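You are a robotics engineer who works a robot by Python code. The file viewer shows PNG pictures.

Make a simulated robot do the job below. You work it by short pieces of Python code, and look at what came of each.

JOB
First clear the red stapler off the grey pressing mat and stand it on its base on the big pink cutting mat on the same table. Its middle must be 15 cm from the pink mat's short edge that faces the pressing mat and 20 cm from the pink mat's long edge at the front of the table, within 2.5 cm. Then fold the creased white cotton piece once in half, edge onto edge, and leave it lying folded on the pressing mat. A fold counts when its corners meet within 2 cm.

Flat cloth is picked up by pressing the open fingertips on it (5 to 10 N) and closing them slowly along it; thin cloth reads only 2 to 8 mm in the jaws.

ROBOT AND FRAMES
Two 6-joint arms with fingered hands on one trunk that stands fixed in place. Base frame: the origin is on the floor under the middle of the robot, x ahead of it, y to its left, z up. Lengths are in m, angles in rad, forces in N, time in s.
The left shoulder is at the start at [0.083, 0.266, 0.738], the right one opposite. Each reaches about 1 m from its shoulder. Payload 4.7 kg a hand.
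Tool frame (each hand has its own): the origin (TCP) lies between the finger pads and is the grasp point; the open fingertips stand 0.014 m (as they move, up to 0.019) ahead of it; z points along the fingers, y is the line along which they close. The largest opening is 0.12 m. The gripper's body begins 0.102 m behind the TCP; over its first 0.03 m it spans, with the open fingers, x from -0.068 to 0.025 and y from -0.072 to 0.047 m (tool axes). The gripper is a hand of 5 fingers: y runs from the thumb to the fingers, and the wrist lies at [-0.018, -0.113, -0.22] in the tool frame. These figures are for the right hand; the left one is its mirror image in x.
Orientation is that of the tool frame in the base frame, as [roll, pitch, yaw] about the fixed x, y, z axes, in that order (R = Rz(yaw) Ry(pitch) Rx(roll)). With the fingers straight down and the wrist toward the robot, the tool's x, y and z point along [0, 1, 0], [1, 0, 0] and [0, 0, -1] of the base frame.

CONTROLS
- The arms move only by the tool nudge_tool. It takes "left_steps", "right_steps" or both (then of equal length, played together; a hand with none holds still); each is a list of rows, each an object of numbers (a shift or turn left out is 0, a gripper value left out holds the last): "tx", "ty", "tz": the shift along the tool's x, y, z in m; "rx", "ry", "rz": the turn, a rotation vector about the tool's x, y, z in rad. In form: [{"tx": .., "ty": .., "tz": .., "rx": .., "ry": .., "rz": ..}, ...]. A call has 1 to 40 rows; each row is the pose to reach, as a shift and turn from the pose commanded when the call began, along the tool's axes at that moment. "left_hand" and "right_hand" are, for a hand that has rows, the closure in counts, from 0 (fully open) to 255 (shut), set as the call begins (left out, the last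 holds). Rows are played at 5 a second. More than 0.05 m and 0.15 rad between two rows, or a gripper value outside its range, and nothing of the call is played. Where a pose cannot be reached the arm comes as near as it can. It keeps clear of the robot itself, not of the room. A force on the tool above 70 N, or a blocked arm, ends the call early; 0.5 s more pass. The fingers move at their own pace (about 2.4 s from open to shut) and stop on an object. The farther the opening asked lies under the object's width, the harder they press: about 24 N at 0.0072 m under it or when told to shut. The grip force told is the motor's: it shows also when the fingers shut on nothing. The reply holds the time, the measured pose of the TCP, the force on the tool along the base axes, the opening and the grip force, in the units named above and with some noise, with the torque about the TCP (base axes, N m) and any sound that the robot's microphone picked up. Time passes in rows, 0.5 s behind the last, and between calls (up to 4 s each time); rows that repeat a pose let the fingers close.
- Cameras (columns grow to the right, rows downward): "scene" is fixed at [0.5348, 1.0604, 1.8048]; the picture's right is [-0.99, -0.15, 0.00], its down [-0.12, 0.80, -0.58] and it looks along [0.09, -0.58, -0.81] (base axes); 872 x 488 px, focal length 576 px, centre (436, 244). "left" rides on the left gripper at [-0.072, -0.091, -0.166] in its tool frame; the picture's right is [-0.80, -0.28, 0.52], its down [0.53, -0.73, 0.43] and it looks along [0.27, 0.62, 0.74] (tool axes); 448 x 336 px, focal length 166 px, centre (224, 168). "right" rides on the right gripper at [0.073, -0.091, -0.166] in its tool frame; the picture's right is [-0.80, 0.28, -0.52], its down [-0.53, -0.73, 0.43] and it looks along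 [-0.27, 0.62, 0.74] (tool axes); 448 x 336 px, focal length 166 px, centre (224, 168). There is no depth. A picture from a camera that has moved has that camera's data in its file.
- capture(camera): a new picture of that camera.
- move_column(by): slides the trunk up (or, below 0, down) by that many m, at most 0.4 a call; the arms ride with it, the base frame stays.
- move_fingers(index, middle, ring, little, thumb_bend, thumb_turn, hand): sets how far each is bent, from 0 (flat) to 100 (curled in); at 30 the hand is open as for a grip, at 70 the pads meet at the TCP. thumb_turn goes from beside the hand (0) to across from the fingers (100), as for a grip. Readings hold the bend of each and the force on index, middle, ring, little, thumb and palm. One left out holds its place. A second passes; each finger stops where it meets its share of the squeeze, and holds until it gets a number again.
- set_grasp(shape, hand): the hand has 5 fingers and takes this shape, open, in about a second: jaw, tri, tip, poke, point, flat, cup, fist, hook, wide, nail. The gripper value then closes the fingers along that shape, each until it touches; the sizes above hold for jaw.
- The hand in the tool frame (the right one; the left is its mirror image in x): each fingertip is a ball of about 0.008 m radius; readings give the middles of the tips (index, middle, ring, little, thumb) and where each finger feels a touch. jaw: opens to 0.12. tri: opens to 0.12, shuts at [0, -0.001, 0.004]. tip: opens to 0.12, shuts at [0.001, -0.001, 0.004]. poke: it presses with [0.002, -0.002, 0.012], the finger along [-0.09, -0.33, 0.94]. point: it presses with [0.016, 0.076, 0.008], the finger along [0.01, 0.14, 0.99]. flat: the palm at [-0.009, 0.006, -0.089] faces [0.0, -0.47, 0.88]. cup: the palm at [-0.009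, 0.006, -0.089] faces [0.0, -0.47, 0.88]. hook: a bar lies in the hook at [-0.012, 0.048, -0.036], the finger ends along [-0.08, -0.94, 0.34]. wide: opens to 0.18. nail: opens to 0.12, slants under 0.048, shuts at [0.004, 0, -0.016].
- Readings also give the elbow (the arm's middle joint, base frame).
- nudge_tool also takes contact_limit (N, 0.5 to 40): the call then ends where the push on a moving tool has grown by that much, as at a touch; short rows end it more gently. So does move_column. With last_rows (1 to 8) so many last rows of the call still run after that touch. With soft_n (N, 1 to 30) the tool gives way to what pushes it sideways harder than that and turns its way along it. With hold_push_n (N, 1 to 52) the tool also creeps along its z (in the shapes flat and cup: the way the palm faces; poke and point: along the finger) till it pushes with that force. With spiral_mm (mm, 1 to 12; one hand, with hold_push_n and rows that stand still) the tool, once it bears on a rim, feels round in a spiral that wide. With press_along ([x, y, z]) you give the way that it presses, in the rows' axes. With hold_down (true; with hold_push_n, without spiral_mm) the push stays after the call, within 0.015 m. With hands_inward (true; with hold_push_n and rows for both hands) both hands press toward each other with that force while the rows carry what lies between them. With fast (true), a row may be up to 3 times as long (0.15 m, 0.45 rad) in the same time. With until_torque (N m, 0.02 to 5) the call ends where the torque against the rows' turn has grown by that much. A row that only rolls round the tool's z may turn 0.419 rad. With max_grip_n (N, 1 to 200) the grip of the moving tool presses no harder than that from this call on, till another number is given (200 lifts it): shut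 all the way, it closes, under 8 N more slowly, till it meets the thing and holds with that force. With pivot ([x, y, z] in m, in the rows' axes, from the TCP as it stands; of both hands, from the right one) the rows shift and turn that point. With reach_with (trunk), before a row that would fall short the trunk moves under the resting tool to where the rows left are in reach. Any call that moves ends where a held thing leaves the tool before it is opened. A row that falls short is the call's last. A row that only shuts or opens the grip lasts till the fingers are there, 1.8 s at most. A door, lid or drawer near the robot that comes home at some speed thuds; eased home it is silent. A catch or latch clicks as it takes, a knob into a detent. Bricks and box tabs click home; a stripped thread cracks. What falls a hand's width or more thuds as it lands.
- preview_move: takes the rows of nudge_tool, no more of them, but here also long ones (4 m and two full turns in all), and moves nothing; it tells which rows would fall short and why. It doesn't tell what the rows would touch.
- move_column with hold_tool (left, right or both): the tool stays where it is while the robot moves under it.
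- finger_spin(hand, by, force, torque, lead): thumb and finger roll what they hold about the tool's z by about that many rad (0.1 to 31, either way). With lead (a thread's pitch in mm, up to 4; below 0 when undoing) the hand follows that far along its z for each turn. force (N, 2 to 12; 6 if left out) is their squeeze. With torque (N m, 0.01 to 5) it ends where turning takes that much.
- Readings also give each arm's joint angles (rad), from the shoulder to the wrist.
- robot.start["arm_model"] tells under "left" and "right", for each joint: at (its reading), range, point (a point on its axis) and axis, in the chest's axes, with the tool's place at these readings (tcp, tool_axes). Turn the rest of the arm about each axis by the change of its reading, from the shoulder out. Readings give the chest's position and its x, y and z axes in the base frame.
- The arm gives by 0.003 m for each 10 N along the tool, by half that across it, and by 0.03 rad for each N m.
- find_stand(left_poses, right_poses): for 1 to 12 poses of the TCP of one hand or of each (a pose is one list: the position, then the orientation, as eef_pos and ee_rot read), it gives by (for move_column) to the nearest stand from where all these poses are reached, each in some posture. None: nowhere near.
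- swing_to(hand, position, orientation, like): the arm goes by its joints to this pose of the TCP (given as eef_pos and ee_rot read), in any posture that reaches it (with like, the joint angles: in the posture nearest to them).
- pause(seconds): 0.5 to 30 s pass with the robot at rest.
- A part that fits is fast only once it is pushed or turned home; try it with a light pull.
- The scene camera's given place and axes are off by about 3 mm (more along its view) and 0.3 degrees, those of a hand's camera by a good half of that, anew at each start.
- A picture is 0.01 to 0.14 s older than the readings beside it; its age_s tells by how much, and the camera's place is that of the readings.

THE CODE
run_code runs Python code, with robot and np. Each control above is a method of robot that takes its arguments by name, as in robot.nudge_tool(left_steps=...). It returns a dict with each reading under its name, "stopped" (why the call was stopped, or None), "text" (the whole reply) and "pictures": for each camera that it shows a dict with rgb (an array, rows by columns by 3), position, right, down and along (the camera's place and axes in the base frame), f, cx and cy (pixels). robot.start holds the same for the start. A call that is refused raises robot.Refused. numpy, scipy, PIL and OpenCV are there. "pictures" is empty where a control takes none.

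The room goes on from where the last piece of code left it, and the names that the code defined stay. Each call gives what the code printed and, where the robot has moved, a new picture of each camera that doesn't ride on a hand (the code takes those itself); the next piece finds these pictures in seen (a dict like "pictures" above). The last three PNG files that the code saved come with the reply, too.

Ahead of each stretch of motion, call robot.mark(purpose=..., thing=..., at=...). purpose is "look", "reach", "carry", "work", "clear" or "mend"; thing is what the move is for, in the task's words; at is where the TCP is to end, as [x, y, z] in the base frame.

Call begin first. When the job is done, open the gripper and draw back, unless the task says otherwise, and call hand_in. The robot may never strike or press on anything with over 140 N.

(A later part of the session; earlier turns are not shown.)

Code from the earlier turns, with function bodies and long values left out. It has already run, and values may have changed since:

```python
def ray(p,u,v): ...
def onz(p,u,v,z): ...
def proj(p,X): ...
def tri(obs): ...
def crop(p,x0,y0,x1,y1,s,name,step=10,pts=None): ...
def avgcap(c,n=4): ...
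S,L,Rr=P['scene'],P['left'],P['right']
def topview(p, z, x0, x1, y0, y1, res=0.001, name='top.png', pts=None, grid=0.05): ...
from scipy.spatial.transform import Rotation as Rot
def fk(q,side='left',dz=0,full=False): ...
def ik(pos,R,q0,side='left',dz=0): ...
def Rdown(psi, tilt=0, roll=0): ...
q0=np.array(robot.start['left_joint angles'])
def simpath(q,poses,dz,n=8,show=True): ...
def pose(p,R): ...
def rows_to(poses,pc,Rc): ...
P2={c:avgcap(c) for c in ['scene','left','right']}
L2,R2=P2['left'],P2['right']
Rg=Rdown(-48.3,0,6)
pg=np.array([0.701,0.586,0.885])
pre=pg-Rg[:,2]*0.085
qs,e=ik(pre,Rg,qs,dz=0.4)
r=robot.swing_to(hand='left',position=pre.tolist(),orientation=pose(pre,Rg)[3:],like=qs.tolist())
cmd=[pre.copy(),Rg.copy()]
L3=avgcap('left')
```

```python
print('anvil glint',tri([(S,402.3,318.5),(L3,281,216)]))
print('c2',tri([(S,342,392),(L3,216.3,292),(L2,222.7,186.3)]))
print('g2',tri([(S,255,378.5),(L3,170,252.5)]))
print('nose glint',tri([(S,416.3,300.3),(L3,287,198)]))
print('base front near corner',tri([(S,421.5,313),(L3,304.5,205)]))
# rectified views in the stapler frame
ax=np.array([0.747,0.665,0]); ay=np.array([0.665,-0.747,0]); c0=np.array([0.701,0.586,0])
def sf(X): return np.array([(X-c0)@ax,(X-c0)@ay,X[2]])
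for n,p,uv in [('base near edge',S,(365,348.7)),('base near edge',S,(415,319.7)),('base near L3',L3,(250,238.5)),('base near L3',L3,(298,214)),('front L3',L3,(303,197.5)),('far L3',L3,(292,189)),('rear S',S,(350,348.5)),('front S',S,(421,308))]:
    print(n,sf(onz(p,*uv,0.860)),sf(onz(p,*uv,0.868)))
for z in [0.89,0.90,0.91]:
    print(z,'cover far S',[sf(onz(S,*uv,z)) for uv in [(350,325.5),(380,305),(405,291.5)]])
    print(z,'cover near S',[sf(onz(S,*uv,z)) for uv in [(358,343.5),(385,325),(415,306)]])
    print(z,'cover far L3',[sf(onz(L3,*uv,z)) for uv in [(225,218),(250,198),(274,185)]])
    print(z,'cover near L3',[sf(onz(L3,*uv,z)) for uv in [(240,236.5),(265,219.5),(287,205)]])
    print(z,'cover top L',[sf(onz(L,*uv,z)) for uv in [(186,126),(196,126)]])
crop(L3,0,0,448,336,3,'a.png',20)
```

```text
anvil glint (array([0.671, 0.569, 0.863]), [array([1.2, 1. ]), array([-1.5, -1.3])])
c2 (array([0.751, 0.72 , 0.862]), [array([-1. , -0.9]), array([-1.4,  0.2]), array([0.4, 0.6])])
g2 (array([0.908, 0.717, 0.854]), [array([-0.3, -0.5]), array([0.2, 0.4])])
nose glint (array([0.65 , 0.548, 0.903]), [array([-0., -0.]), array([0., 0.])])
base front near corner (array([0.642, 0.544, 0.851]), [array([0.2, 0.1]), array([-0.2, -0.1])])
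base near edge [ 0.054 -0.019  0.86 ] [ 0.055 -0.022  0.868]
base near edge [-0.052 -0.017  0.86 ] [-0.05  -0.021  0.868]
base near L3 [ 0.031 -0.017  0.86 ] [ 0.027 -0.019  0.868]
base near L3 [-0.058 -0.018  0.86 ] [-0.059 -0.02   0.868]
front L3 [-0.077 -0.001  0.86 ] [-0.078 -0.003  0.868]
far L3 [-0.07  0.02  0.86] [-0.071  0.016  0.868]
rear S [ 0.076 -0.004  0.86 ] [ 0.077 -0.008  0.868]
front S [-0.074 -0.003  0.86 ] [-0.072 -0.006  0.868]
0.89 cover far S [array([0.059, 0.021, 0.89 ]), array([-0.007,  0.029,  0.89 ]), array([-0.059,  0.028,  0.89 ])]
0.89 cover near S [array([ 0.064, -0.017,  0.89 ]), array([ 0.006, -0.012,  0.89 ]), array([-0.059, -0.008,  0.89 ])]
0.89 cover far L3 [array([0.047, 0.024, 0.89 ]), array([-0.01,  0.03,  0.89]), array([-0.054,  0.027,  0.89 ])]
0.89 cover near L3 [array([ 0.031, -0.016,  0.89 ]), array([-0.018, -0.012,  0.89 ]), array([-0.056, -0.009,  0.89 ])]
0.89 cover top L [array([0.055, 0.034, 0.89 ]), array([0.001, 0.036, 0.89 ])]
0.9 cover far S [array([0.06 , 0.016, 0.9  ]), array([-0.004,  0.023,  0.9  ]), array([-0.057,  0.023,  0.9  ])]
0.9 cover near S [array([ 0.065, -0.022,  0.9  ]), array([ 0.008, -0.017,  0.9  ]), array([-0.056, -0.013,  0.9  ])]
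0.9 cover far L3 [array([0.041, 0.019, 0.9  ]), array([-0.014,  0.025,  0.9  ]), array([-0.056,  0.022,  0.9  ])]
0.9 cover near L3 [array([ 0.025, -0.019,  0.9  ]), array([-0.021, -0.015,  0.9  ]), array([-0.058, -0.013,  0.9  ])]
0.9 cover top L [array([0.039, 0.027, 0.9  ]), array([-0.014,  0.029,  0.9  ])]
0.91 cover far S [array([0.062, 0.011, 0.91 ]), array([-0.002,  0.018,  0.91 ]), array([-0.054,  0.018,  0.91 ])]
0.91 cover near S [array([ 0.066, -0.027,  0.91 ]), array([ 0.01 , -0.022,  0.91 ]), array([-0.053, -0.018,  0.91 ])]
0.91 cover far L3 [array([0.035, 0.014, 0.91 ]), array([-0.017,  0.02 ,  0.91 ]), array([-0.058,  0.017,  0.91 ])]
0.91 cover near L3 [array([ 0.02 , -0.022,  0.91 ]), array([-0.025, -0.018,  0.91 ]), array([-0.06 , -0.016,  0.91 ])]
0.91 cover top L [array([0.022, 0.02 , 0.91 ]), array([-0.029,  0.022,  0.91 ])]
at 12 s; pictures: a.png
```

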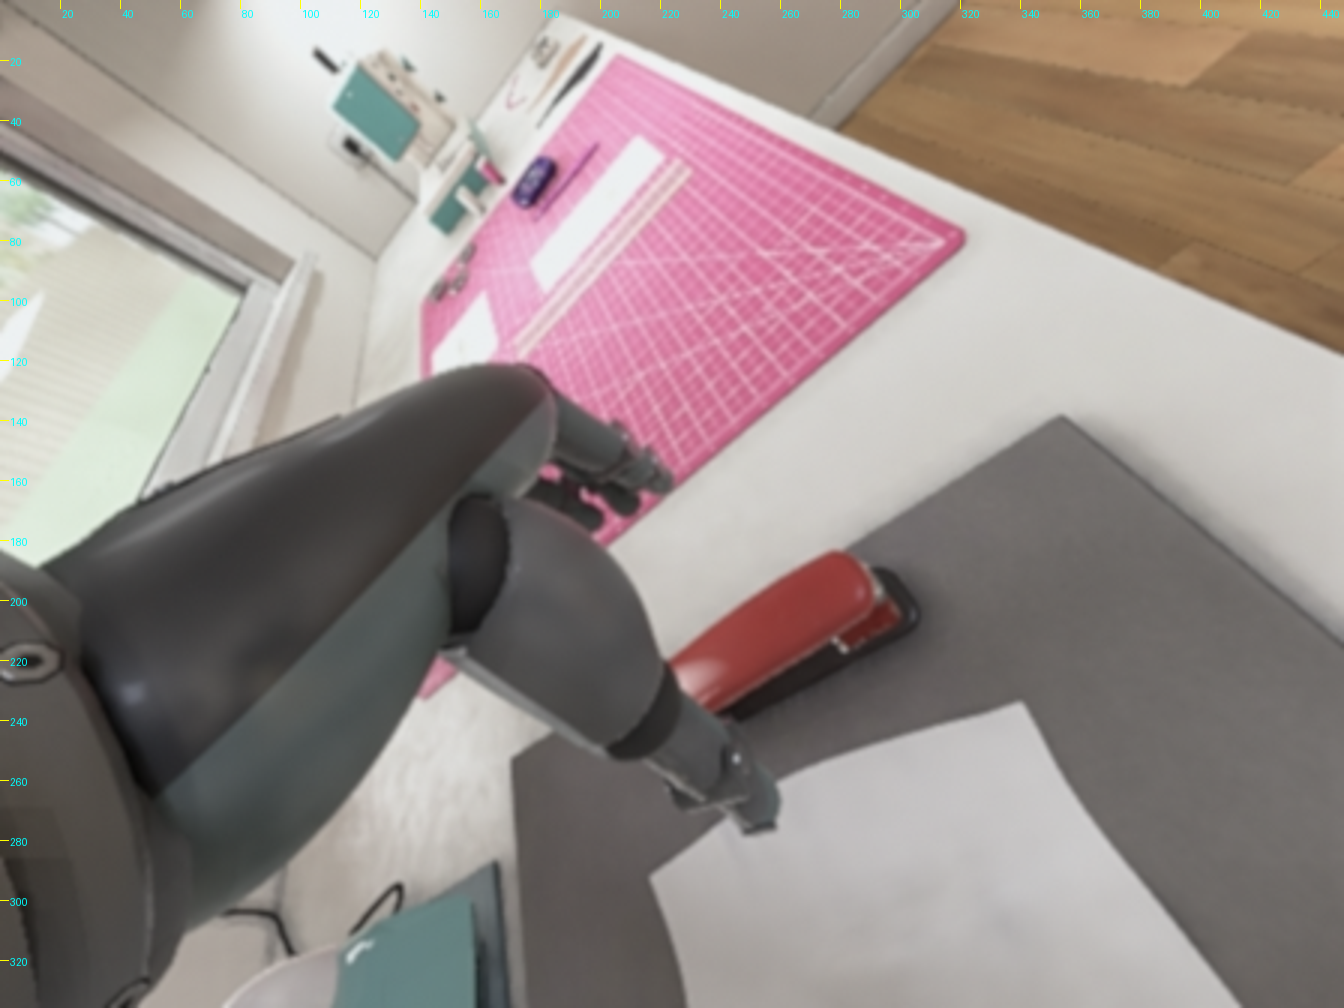

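```python
from scipy.interpolate import CubicSpline, PchipInterpolator
def brief(r,h='left'):
    print('t',r['t'],'stopped',r['stopped'])
    for k in ['eef_pos','ee_rot','ft_force','wrist_torque','opening','finger_force','bend','finger forces','fingertips','joint angles']:
        print('  ',k,r.get(h+'_'+k))
    known=('t:','left_','right_','trunk travel','chest ')
    for l in r['text'].split('\n'):
        if not l.startswith(known) or 'touch' in l: print('  >',l)
def meas(r): return np.array(r['left_eef_pos']),Rot.from_euler('xyz',r['left_ee_rot']).as_matrix()
def path(wps,n,ease=True):
    wps=[(cmd[0],cmd[1])]+list(wps)
    ps=np.array([w[0] for w in wps],float); Rs=Rot.from_matrix([w[1] for w in wps])
    d=np.linalg.norm(np.diff(ps,axis=0),axis=1)+0.15*np.array([(Rs[i+1]*Rs[i].inv()).magnitude() for i in range(len(wps)-1)])+1e-6
    s=np.r_[0,np.cumsum(d)]/d.sum()
    f=PchipInterpolator(s,ps); rv=PchipInterpolator(s,(Rs[0].inv()*Rs).as_rotvec())
    u=np.linspace(0,1,n+1)[1:]
    if ease: u=0.25*u+0.75*(0.5-0.5*np.cos(np.pi*u))
    return [(f(x),(Rs[0]*Rot.from_rotvec(rv(x))).as_matrix()) for x in u]
def go(poses,hand=None,preview=False,**kw):
    rows=rows_to(poses,cmd[0],cmd[1])
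    if preview:
        print(robot.preview_move(left_steps=rows)['text']); return
    if hand is not None: kw['left_hand']=int(hand)
    r=robot.nudge_tool(left_steps=rows,**kw)
    if r['stopped'] or 'hold_push_n' in kw:
        cmd[0],cmd[1]=meas(r)
    else:
        cmd[0],cmd[1]=np.array(poses[-1][0],float),poses[-1][1]
    return r
pg=np.array([0.701,0.586,0.896])
r=go(path([(pg,Rg)],7),hand=80)
brief(r)
r=go([(pg,Rg)],hand=255,max_grip_n=20)
brief(r)
L4=avgcap('left',2); crop(L4,120,100,380,330,4,'a.png',10)
```

```text
t 13.8 stopped None
   eef_pos [0.7005, 0.585, 0.8962]
   ee_rot [3.138, -0.103, 0.731]
   ft_force [-0.1, -0.5, 0.4]
   wrist_torque [-0.02, -0.03, -0.01]
   opening 0.0841
   finger_force 0.0
   bend [42.0, 43.0, 42.0, 43.0, 42.0, 99.0]
   finger forces [0.1, 0.0, 0.0, 0.0, 0.1, 0.0]
   fingertips [[-0.007, 0.0501, 0.0047], [0.0132, 0.0493, 0.0057], [0.0326, 0.0511, -0.0001], [0.0493, 0.0521, -0.0145], [0.0002, -0.0501, 0.0042]]
   joint angles [0.698, 1.002, 0.0, 1.18, 1.354, -1.541, -0.916]
  > left joints allow a turn about the tool's z of: [0.873, -2.094]
t 16.9 stopped None
   eef_pos [0.7008, 0.5848, 0.8959]
   ee_rot [3.137, -0.103, 0.731]
   ft_force [0.9, -0.3, 0.5]
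   wrist_torque [-0.05, -0.04, -0.06]
   opening 0.019
   finger_force 19.6
   bend [67.0, 67.0, 62.0, 44.0, 61.0, 100.0]
   finger forces [13.4, 4.6, 2.9, 0.0, 18.7, 0.0]
   fingertips [[-0.0072, 0.0124, 0.0052], [0.0122, 0.0135, 0.0038], [0.0337, 0.021, -0.0003], [0.0498, 0.0497, -0.0154], [-0.0017, -0.0193, 0.003]]
   joint angles [0.696, 1.0, 0.0, 1.178, 1.354, -1.539, -0.918]
  > left_touch: [[-0.0078, 0.0116, -0.0031], [0.0138, 0.0088, 0.0001], [0.0318, 0.015, -0.0019], -, [0.0003, -0.0168, -0.0065]]
  > left joints allow a turn about the tool's z of: [0.873, -2.094]
at 17 s; pictures: scene, a.png
```

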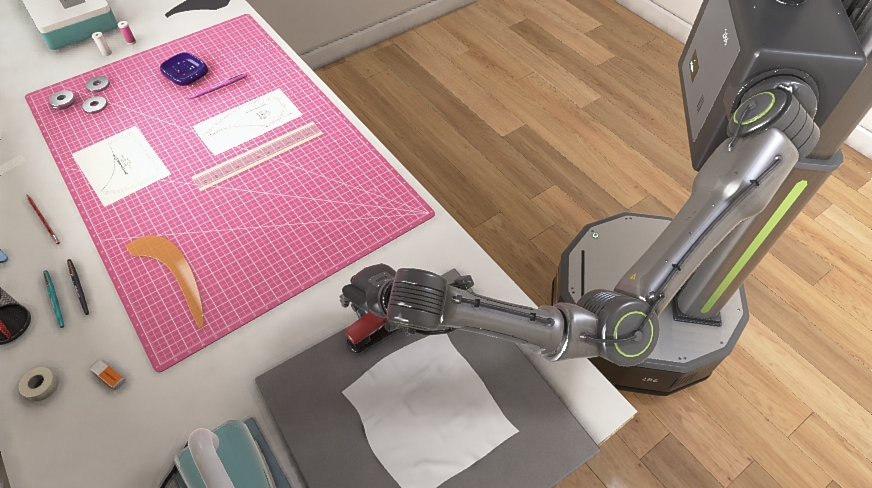

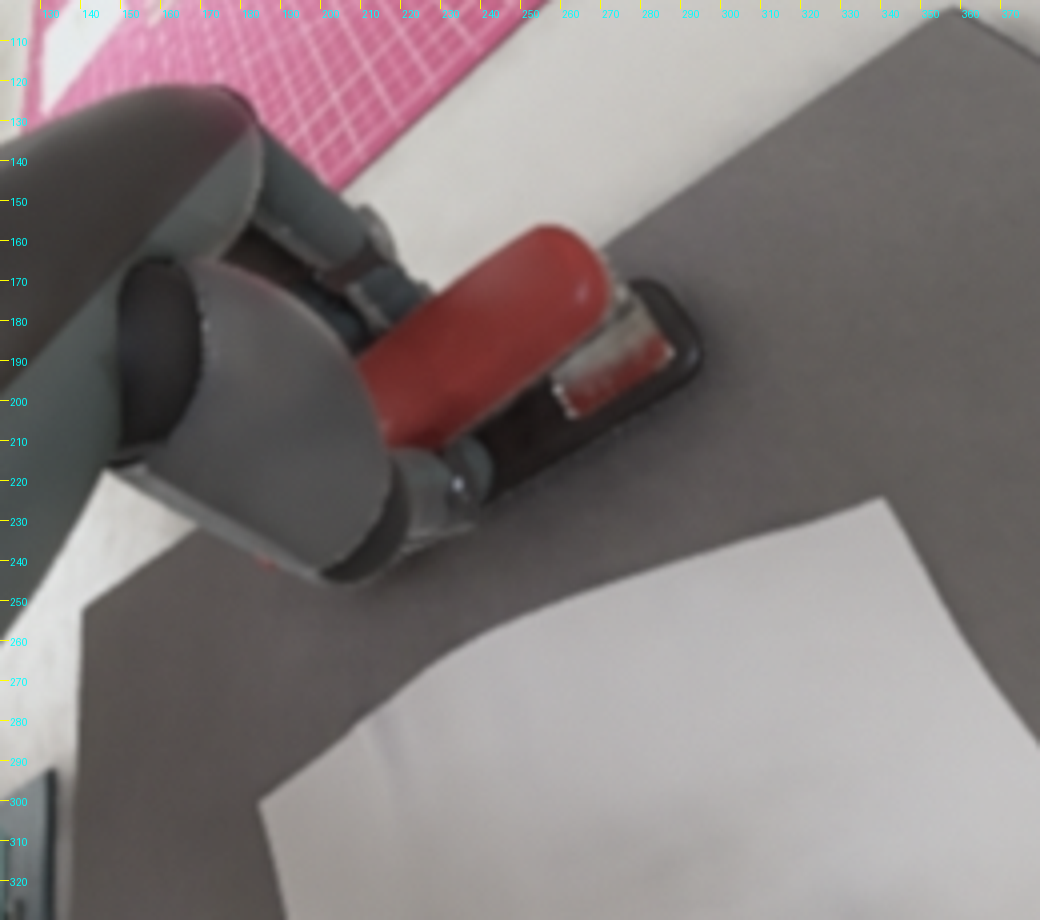

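```python
print('before: base front near',sf(onz(L4,294,188,0.864)),sf(onz(L3,304.5,205,0.864)))
T0=np.array([0.898,0.341,0.853])
robot.mark(purpose='carry',thing='red stapler',at=[0.898,0.341,0.889])
r=go(path([(pg+[0,0,0.04],Rg)],6))
brief(r)
L5=avgcap('left',2); crop(L5,120,100,380,330,4,'a.png',10)
S5=avgcap('scene',2); crop(S5,300,230,500,390,6,'b.png',10)
```

```text
before: base front near [-0.071 -0.012  0.864] [-0.073 -0.012  0.864]
t 18.5 stopped None
   eef_pos [0.7001, 0.5839, 0.9376]
   ee_rot [3.138, -0.103, 0.731]
   ft_force [0.1, 0.3, -1.1]
   wrist_torque [0.01, 0.04, -0.02]
   opening 0.0184
   finger_force 20.2
   bend [67.0, 68.0, 63.0, 47.0, 61.0, 100.0]
   finger forces [12.6, 4.5, 3.7, 0.0, 18.8, 0.0]
   fingertips [[-0.0072, 0.0124, 0.0052], [0.0122, 0.0135, 0.0038], [0.0319, 0.0203, 0.0005], [0.051, 0.0468, -0.0139], [-0.0005, -0.02, 0.0028]]
   joint angles [0.749, 1.031, 0.0, 1.185, 1.37, -1.59, -0.881]
  > left_touch: [[-0.007, 0.0114, -0.003], [0.0141, 0.0089, -0.0005], [0.032, 0.0136, -0.0005], -, [0.0002, -0.0169, -0.0069]]
  > left joints allow a turn about the tool's z of: [0.698, -1.92]
at 18 s; pictures: scene, a.png, b.png
```

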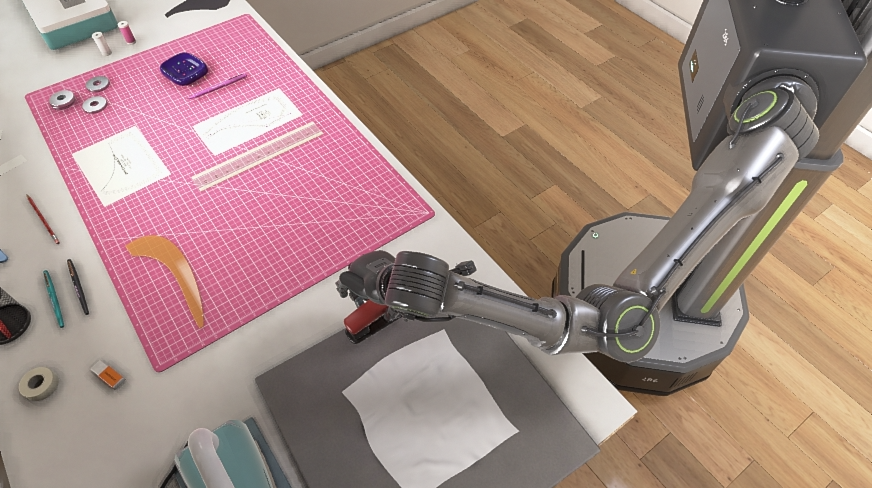

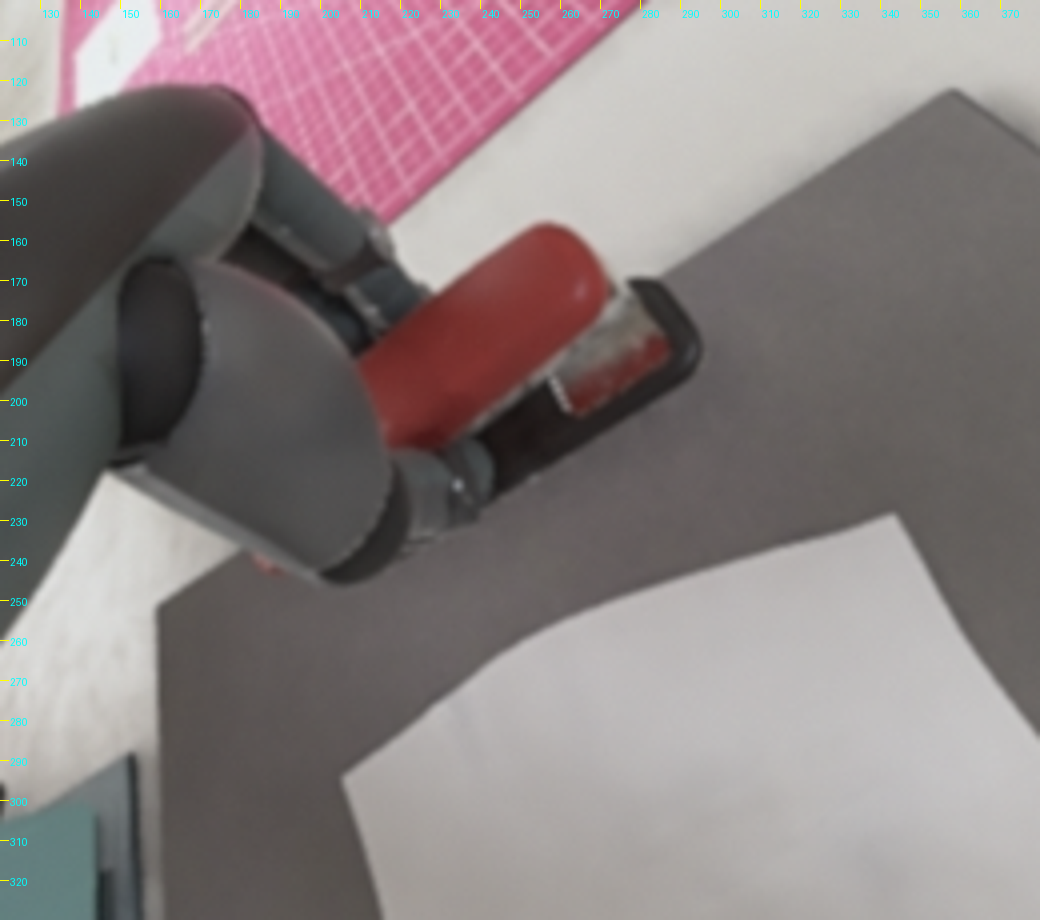

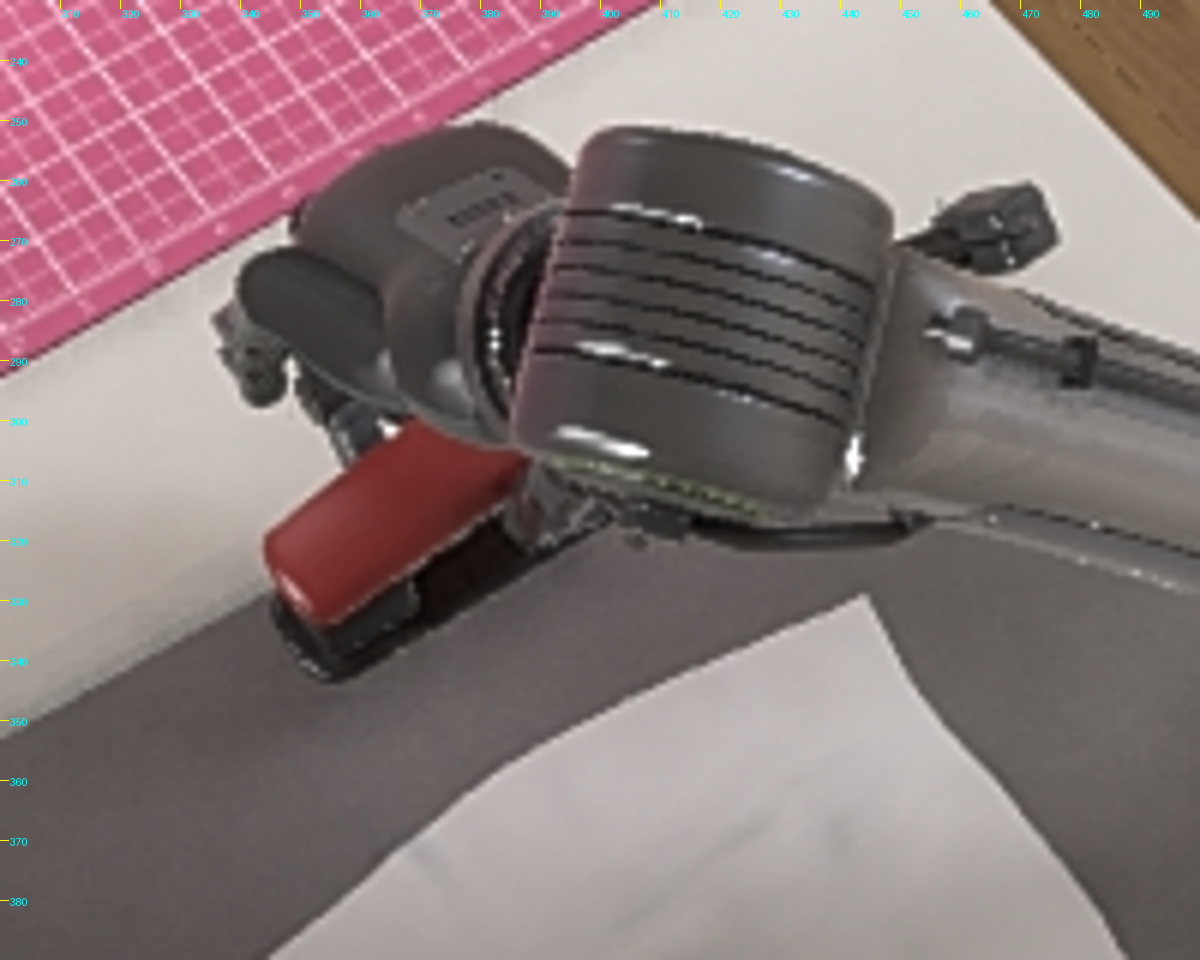

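```python
Rt=Rdown(-26,0,6)
pt=np.array([0.898,0.338,0.889])
mid=(pg+pt)/2; mid[2]=0.95
ps=path([(mid,Rdown(-37,0,6)),(pt+[-0.012,0.015,0.04],Rdown(-27,0,6)),(pt+[0,0,0.012],Rt)],16)
txt=robot.preview_move(left_steps=rows_to(ps+[(pt-[0,0,0.01],Rt)],cmd[0],cmd[1]))['text']; print(txt)
if 'every row is in reach' in txt:
    r=go(ps); brief(r)
    r=go([(pt+[0,0,0.012-0.003*i],Rt) for i in range(1,9)],contact_limit=3.5); brief(r)
    L6=avgcap('left',2); crop(L6,0,0,448,336,3,'a.png',20)
```

```text
every row is in reach
left fingertips at the last pose, as now bent (base frame): [[0.907, 0.327, 0.873], [0.916, 0.344, 0.876], [0.93, 0.358, 0.882], [0.962, 0.362, 0.898], [0.88, 0.346, 0.876]]
t 19.7 stopped stopped in row 5 (left hand): the held thing left the tool; the commanded pose is now the measured one
   eef_pos [0.7168, 0.5654, 0.9418]
   ee_rot [3.14, -0.104, 0.762]
   ft_force [-1.0, 0.0, -0.3]
   wrist_torque [-0.04, -0.02, -0.03]
   opening 0.0017
   finger_force 0.1
   bend [70.0, 70.0, 67.0, 50.0, 67.0, 100.0]
   finger forces [0.0, 0.1, 0.0, 0.0, 0.1, 0.1]
   fingertips [[-0.0065, 0.0053, 0.0051], [0.0133, 0.0056, 0.0048], [0.0329, 0.0143, -0.0003], [0.0511, 0.041, -0.0134], [0.0, -0.0135, 0.0036]]
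   joint angles [0.784, 0.99, 0.0, 1.199, 1.307, -1.593, -0.819]
  > left joints allow a turn about the tool's z of: [0.698, -1.92]
  > stopped in row 5 (left hand): the held thing left the tool; the commanded pose is now the measured one
Traceback (most recent call last):
  File "code14", line 9, in <module>
    r=go([(pt+[0,0,0.012-0.003*i],Rt) for i in range(1,9)],contact_limit=3.5); brief(r)
  File "code12", line 25, in go
    r=robot.nudge_tool(left_steps=rows,**kw)
Refused: row 1 steps farther than a row can; nothing moved
at 20 s; pictures: scene
```

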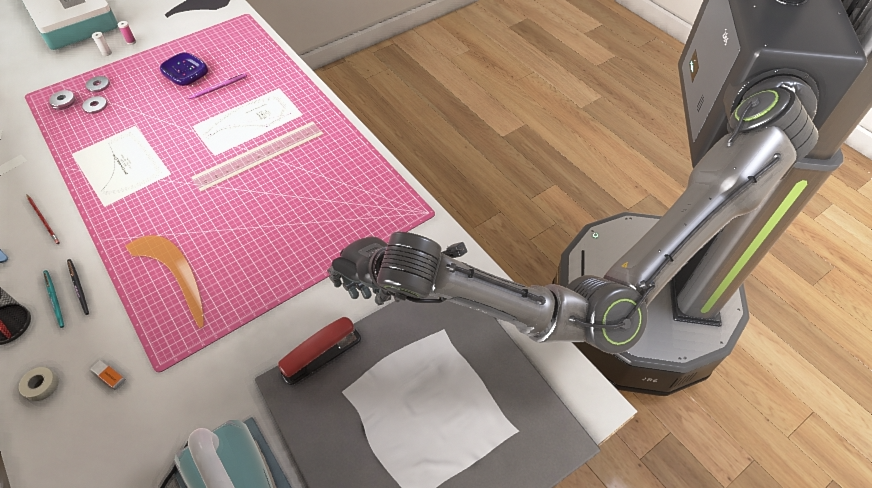

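```python
L6=avgcap('left',3); crop(L6,0,0,448,336,3,'a.png',20)
S6=avgcap('scene',3); crop(S6,255,295,385,400,10,'b.png',10)
topview(S6,0.86,0.4,1.0,0.4,0.95,0.0006,'top.png')
```

```text
at 20 s; pictures: a.png, b.png, top.png
```

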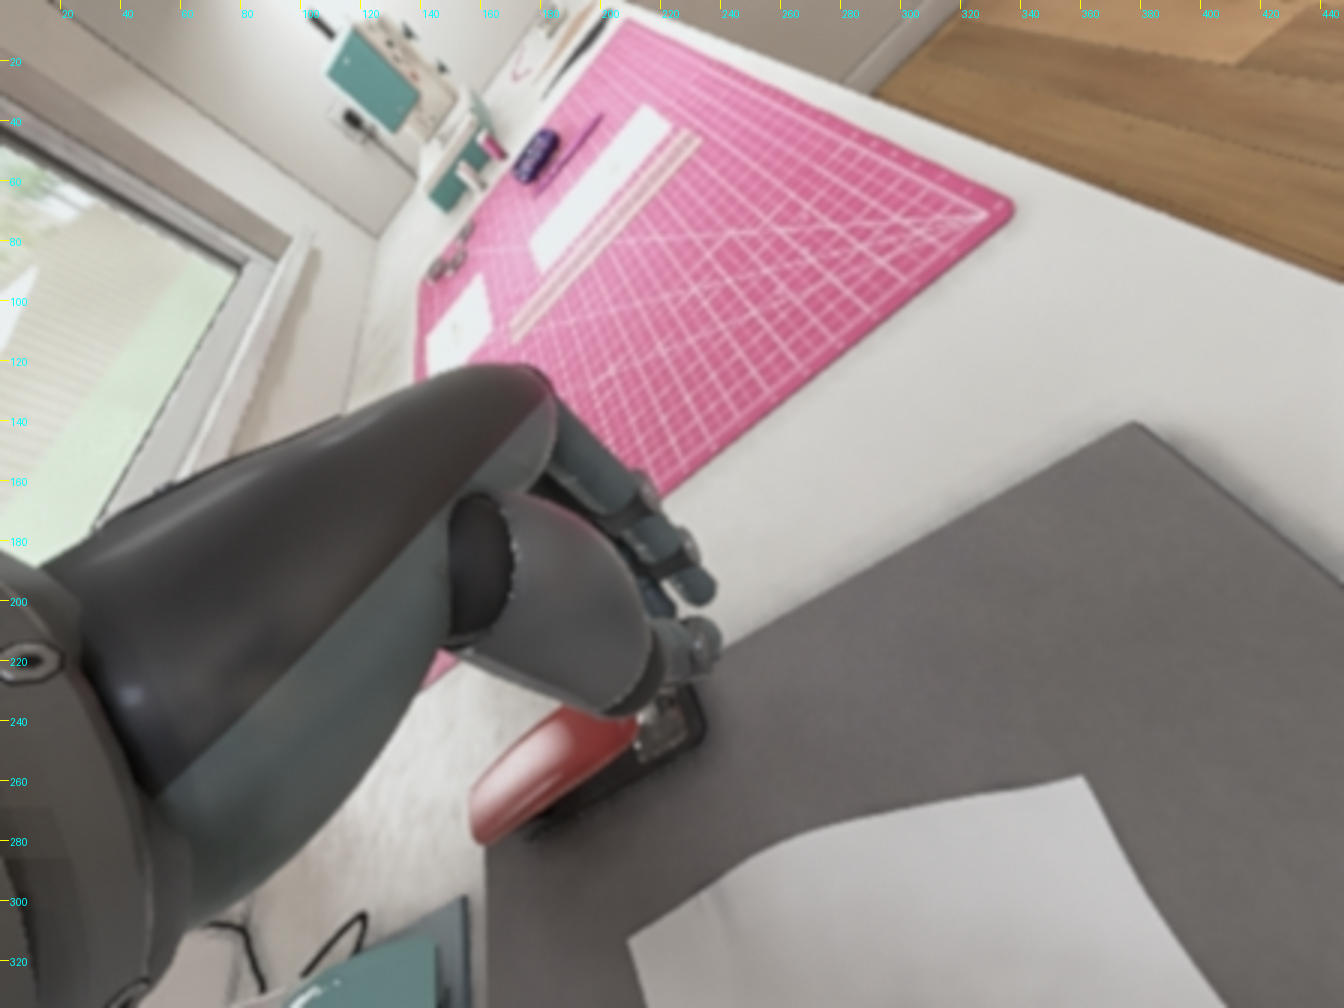

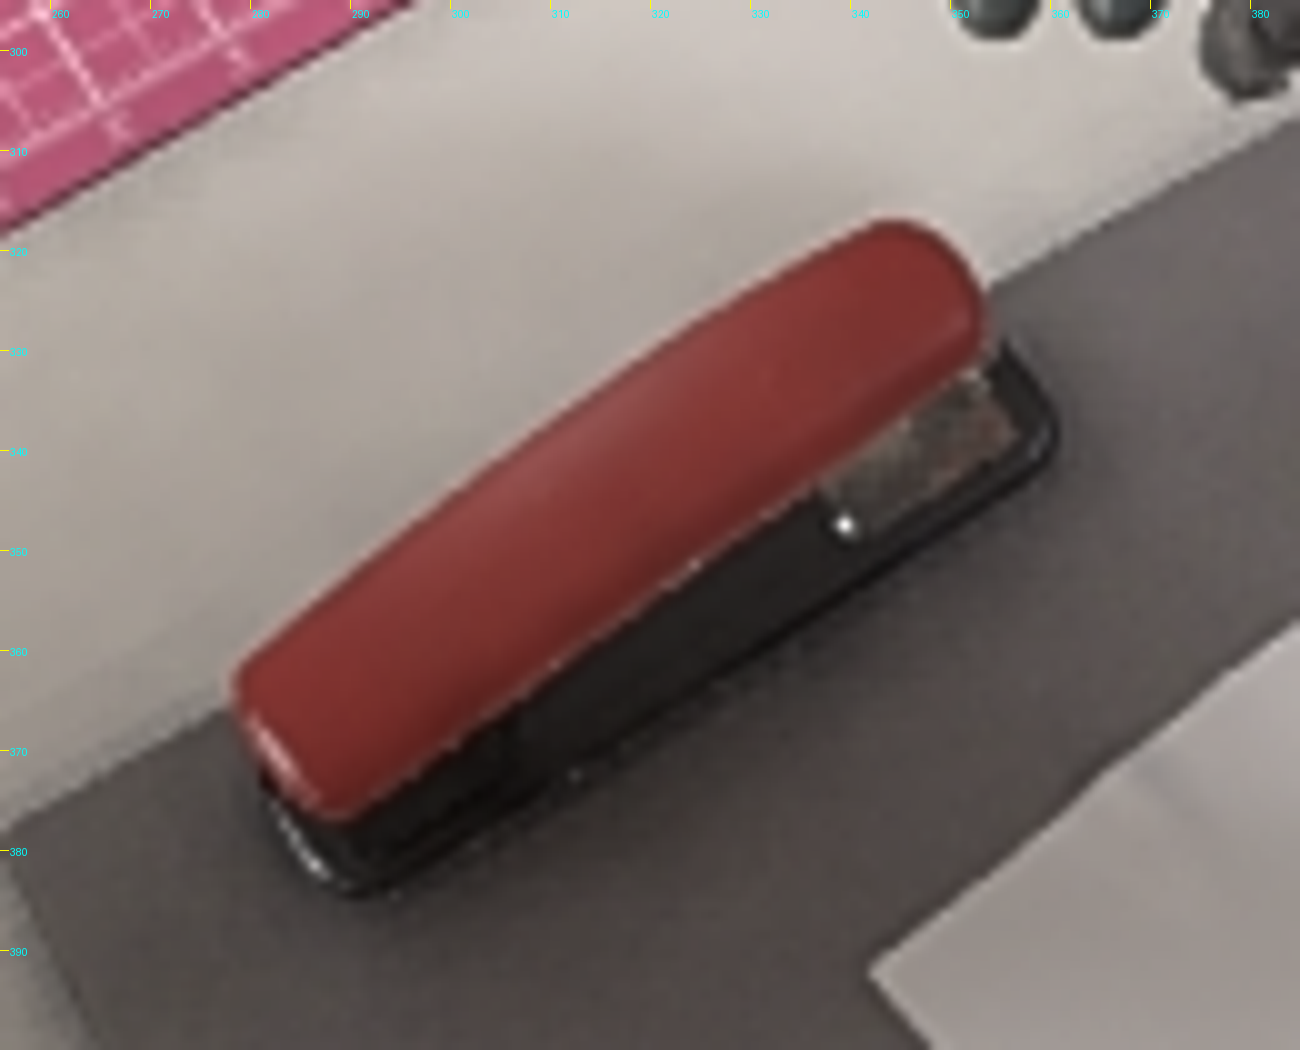

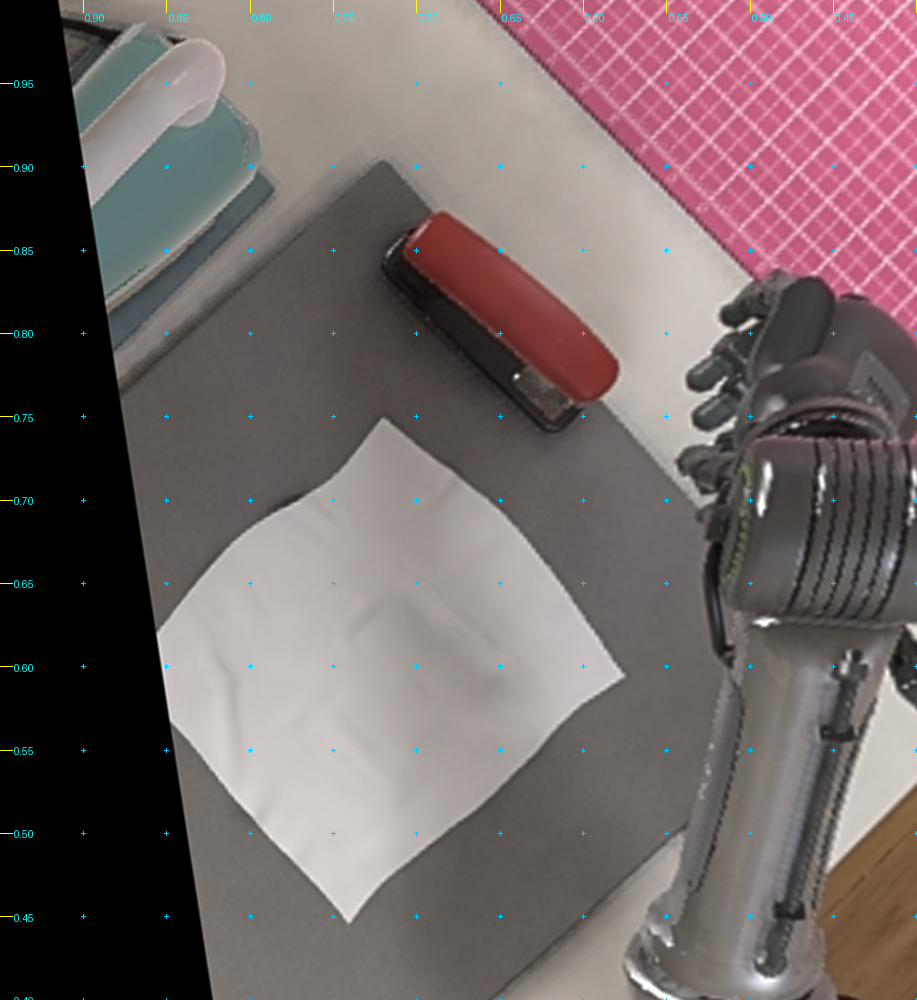

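```python
e1=onz(S6,298,382.3,0.86); e2=onz(S6,355,346,0.86)
ax2=(e1-e2); ax2/=np.linalg.norm(ax2); ay2=np.array([ax2[1],-ax2[0],0]); print(ax2,np.degrees(np.arctan2(ax2[1],ax2[0])))
# same features before, for the offsets
g_old=sf(onz(S,402.3,318.5,0.868)); print('glint old',g_old, 'rear',sf(onz(S,350,348.5,0.864)),'front',sf(onz(S,421,308,0.864)))
rear=onz(S6,283.5,380,0.864); front=onz(S6,358.5,333,0.864)
c2s=e2+ax2*(((rear+front)/2-e2)@ax2)+ay2*0.018; print('centre',c2s,np.linalg.norm(rear-front))
def sf2(X): return np.array([(X-c2s)@ax2,(X-c2s)@ay2,X[2]])
print('L6 edge',sf2(onz(L6,232,248.5,0.86)),sf2(onz(L6,200,267.5,0.86)),'front',sf2(onz(L6,233.5,236,0.864)))
for z in [0.89,0.90,0.91]:
    print(z,[sf2(onz(S6,*uv,z)) for uv in [(292,376),(318,355.5),(350,332.5),(280,360.5),(312,335),(340,318.5)]])
psi=np.degrees(np.arctan2(ay2[1],ay2[0])); print(psi)
qn=np.array(r['left_joint angles'])
for lean in [8,12,15,18,22]:
    pg2=c2s-0.005*ax2; pg2[2]=0.909
    q,e=ik(pg2,Rdown(psi,0,lean),qn,dz=0.4); q2,e2_=ik(np.array([0.895,0.335,0.902]),Rdown(-45,0,lean),qn,dz=0.4)
    print(lean,q,round(e,4),q2,round(e2_,4))
    print(robot.preview_move(left_steps=rows_to([(pg2,Rdown(psi,0,lean))],cmd[0],cmd[1]))['text'])
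```

```text
[0.704 0.71  0.   ] 45.21232374058782
glint old [-0.032 -0.006  0.868] rear [ 0.077 -0.006  0.864] front [-0.073 -0.005  0.864]
centre [0.801 0.661 0.86 ] 0.15135251100134756
L6 edge [-0.065 -0.016  0.86 ] [ 0.008 -0.017  0.86 ] front [-0.077 -0.002  0.864]
0.89 [array([ 0.061, -0.017,  0.89 ]), array([ 0.008, -0.01 ,  0.89 ]), array([-0.059, -0.005,  0.89 ]), array([0.065, 0.021, 0.89 ]), array([-0.003,  0.031,  0.89 ]), array([-0.06 ,  0.029,  0.89 ])]
0.9 [array([ 0.062, -0.021,  0.9  ]), array([ 0.009, -0.015,  0.9  ]), array([-0.058, -0.01 ,  0.9  ]), array([0.065, 0.015, 0.9  ]), array([-0.002,  0.025,  0.9  ]), array([-0.058,  0.024,  0.9  ])]
0.91 [array([ 0.062, -0.026,  0.91 ]), array([ 0.01, -0.02,  0.91]), array([-0.056, -0.015,  0.91 ]), array([0.065, 0.01 , 0.91 ]), array([-0.001,  0.02 ,  0.91 ]), array([-0.056,  0.019,  0.91 ])]
-44.78767625941218
8 [ 1.233  0.905  0.     0.17   1.055 -1.373 -1.473] 0.0129 [ 1.166  0.486  0.     0.714  0.778 -1.377 -0.847] 0.0
left hand would fall short: row 1 (row 1: the arm is stretched; short by 0.018 m and 0.0 rad; no clear posture reaches the last pose from here; it does with the tool turned by [0.367, -0.367, 0.0] rad about the base axes; with reach_with the robot looks for a place from which the rows are in reach)
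left fingertips at the last pose, as now bent (base frame): [[0.797, 0.648, 0.903], [0.811, 0.662, 0.906], [0.831, 0.67, 0.914], [0.861, 0.662, 0.93], [0.789, 0.666, 0.906]]
12 [ 1.233  0.902  0.     0.17   1.051 -1.34  -1.509] 0.0011 [ 1.12   0.476  0.     0.827  0.728 -1.376 -0.825] 0.0
every row is in reach
left fingertips at the last pose, as now bent (base frame): [[0.798, 0.648, 0.903], [0.812, 0.662, 0.907], [0.83, 0.67, 0.916], [0.86, 0.661, 0.933], [0.789, 0.666, 0.906]]
15 [ 1.068  0.913  0.     0.491  1.1   -1.371 -1.362] 0.0 [ 1.09   0.468  0.     0.9    0.689 -1.372 -0.815] 0.0
every row is in reach
left fingertips at the last pose, as now bent (base frame): [[0.798, 0.649, 0.902], [0.812, 0.662, 0.908], [0.83, 0.669, 0.918], [0.859, 0.66, 0.936], [0.789, 0.666, 0.906]]
18 [ 0.99   0.92   0.     0.64   1.114 -1.352 -1.305] 0.0 [ 1.063  0.459  0.     0.965  0.649 -1.366 -0.809] 0.0
every row is in reach
left fingertips at the last pose, as now bent (base frame): [[0.798, 0.649, 0.902], [0.812, 0.662, 0.908], [0.83, 0.669, 0.919], [0.858, 0.659, 0.938], [0.789, 0.667, 0.906]]
22 [ 0.913  0.928  0.     0.783  1.117 -1.313 -1.258] 0.0 [ 1.029  0.446  0.     1.042  0.593 -1.355 -0.807] 0.0
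every row is in reach
left fingertips at the last pose, as now bent (base frame): [[0.799, 0.649, 0.902], [0.812, 0.662, 0.909], [0.829, 0.669, 0.921], [0.856, 0.658, 0.941], [0.789, 0.667, 0.906]]
at 20 s; pictures: scene
```

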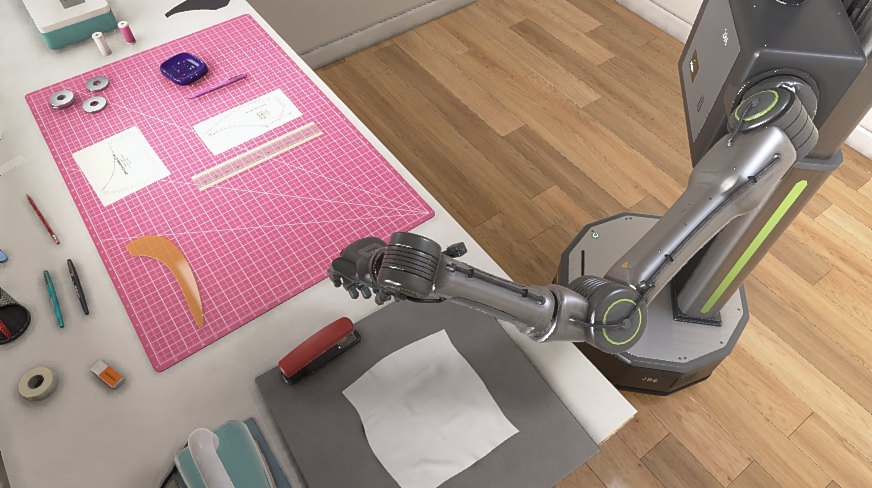

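```python
Rg2=Rdown(-44.8,0,16)
pg2=c2s-0.005*ax2-0.001*ay2; pg2[2]=0.9085
robot.mark(purpose='mend',thing='red stapler',at=pg2.tolist())
ps=path([(np.array([0.745,0.60,0.956]),Rdown(-45.5,0,11)),(pg2-0.015*ax2+[0,0,0.032],Rg2),(pg2,Rg2)],13)
r=go(ps,hand=100); brief(r)
L7=avgcap('left',3); crop(L7,150,130,330,280,6,'a.png',10)
S7=avgcap('scene',3); crop(S7,255,280,385,400,8,'b.png',10)
```

```text
t 23.7 stopped None
   eef_pos [0.7955, 0.6576, 0.9082]
   ee_rot [3.141, -0.282, 0.789]
   ft_force [-0.2, -0.2, -0.1]
   wrist_torque [-0.01, 0.0, 0.01]
   opening 0.072
   finger_force 0.1
   bend [46.0, 46.0, 46.0, 46.0, 46.0, 100.0]
   finger forces [0.0, 0.0, 0.0, 0.0, 0.0, 0.0]
   fingertips [[-0.0067, 0.0452, 0.0045], [0.0124, 0.0449, 0.0041], [0.0332, 0.0449, -0.0005], [0.0508, 0.0478, -0.0137], [0.0002, -0.0462, 0.0037]]
   joint angles [0.995, 0.927, 0.0, 0.644, 1.121, -1.382, -1.283]
  > left joints allow a turn about the tool's z of: [0.0, -2.967]
at 24 s; pictures: scene, a.png, b.png
```

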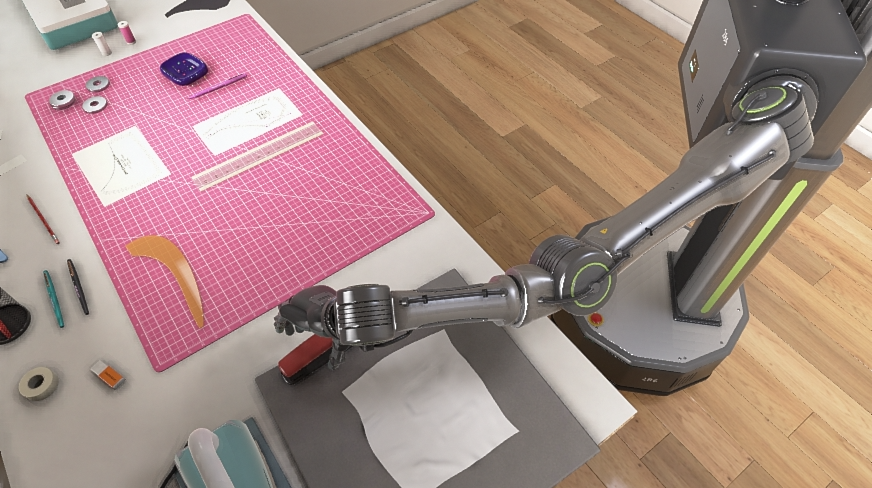

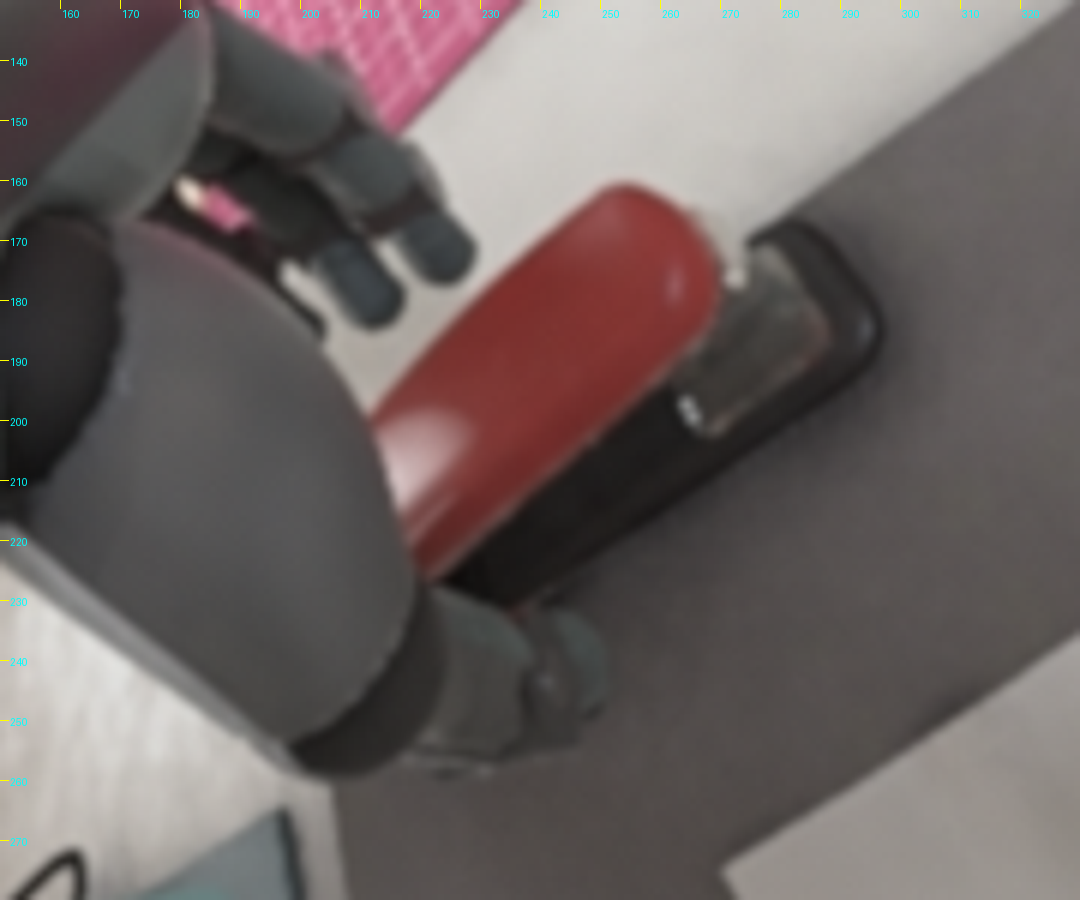

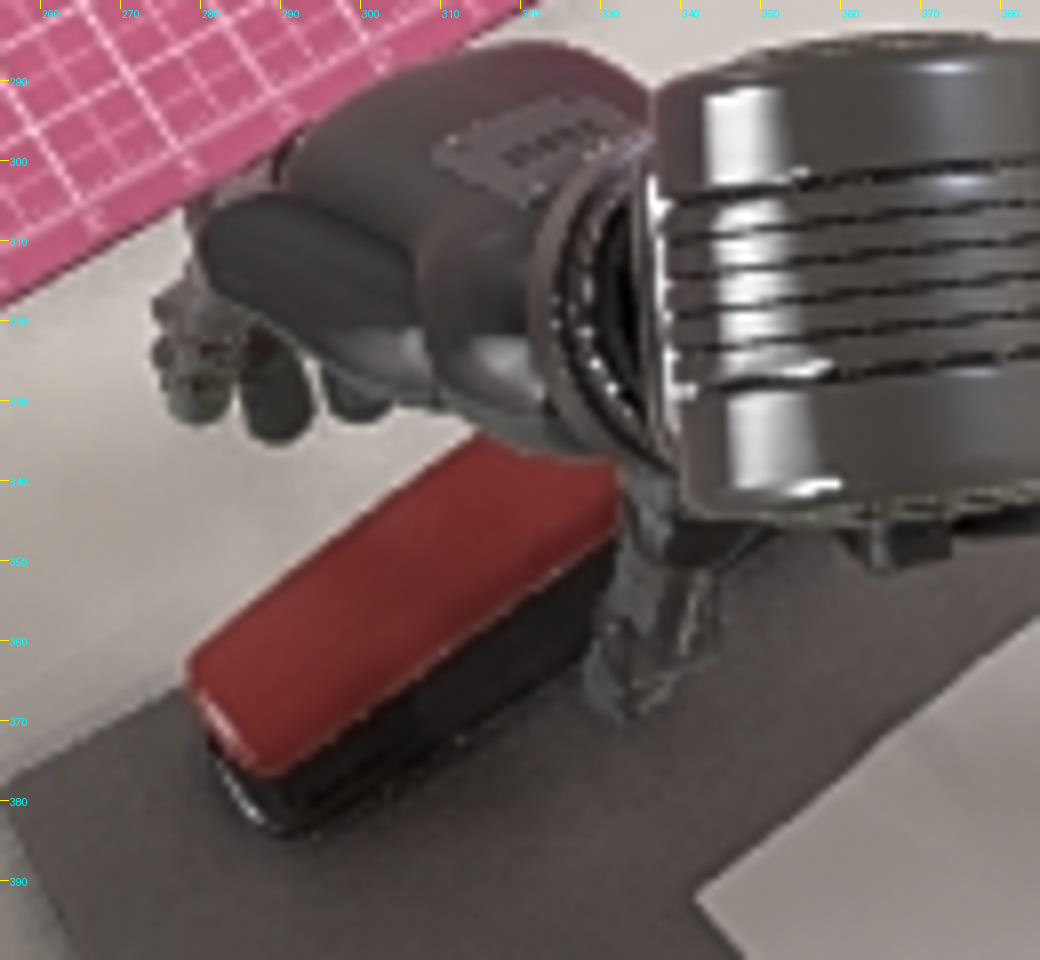

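```python
r=go([(pg2,Rg2)],hand=204,max_grip_n=9); brief(r)
pm,Rm=meas(r)
print([sf2(pm+Rm@np.array(t)) for t in r['left_fingertips']])
print(r.get('left_touch'))
L8=avgcap('left',3); crop(L8,150,130,330,280,6,'a.png',10)
```

```text
t 25.5 stopped None
   eef_pos [0.7955, 0.6576, 0.9082]
   ee_rot [-3.14, -0.282, 0.789]
   ft_force [0.8, -0.1, -0.7]
   wrist_torque [0.03, 0.01, -0.06]
   opening 0.029
   finger_force 9.2
   bend [60.0, 59.0, 63.0, 64.0, 60.0, 100.0]
   finger forces [3.9, 3.0, 1.1, 0.0, 8.2, 0.1]
   fingertips [[-0.0067, 0.0214, 0.0053], [0.0142, 0.0242, 0.0048], [0.0335, 0.0184, -0.0005], [0.0512, 0.0208, -0.0144], [-0.0003, -0.0251, 0.0045]]
   joint angles [0.995, 0.927, 0.0, 0.644, 1.121, -1.382, -1.285]
  > left_touch: [[-0.006, 0.018, 0.0014], [0.013, 0.0186, 0.0046], [0.0307, 0.0155, 0.0047], -, [0.0002, -0.0183, 0.0032]]
  > left joints allow a turn about the tool's z of: [0.0, -2.967]
[array([-0.012,  0.02 ,  0.901]), array([0.008, 0.023, 0.908]), array([0.025, 0.017, 0.918]), array([0.039, 0.02 , 0.936]), array([-0.006, -0.026,  0.904])]
[[-0.006, 0.018, 0.0014], [0.013, 0.0186, 0.0046], [0.0307, 0.0155, 0.0047], None, [0.0002, -0.0183, 0.0032]]
at 26 s; pictures: scene, a.png
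```

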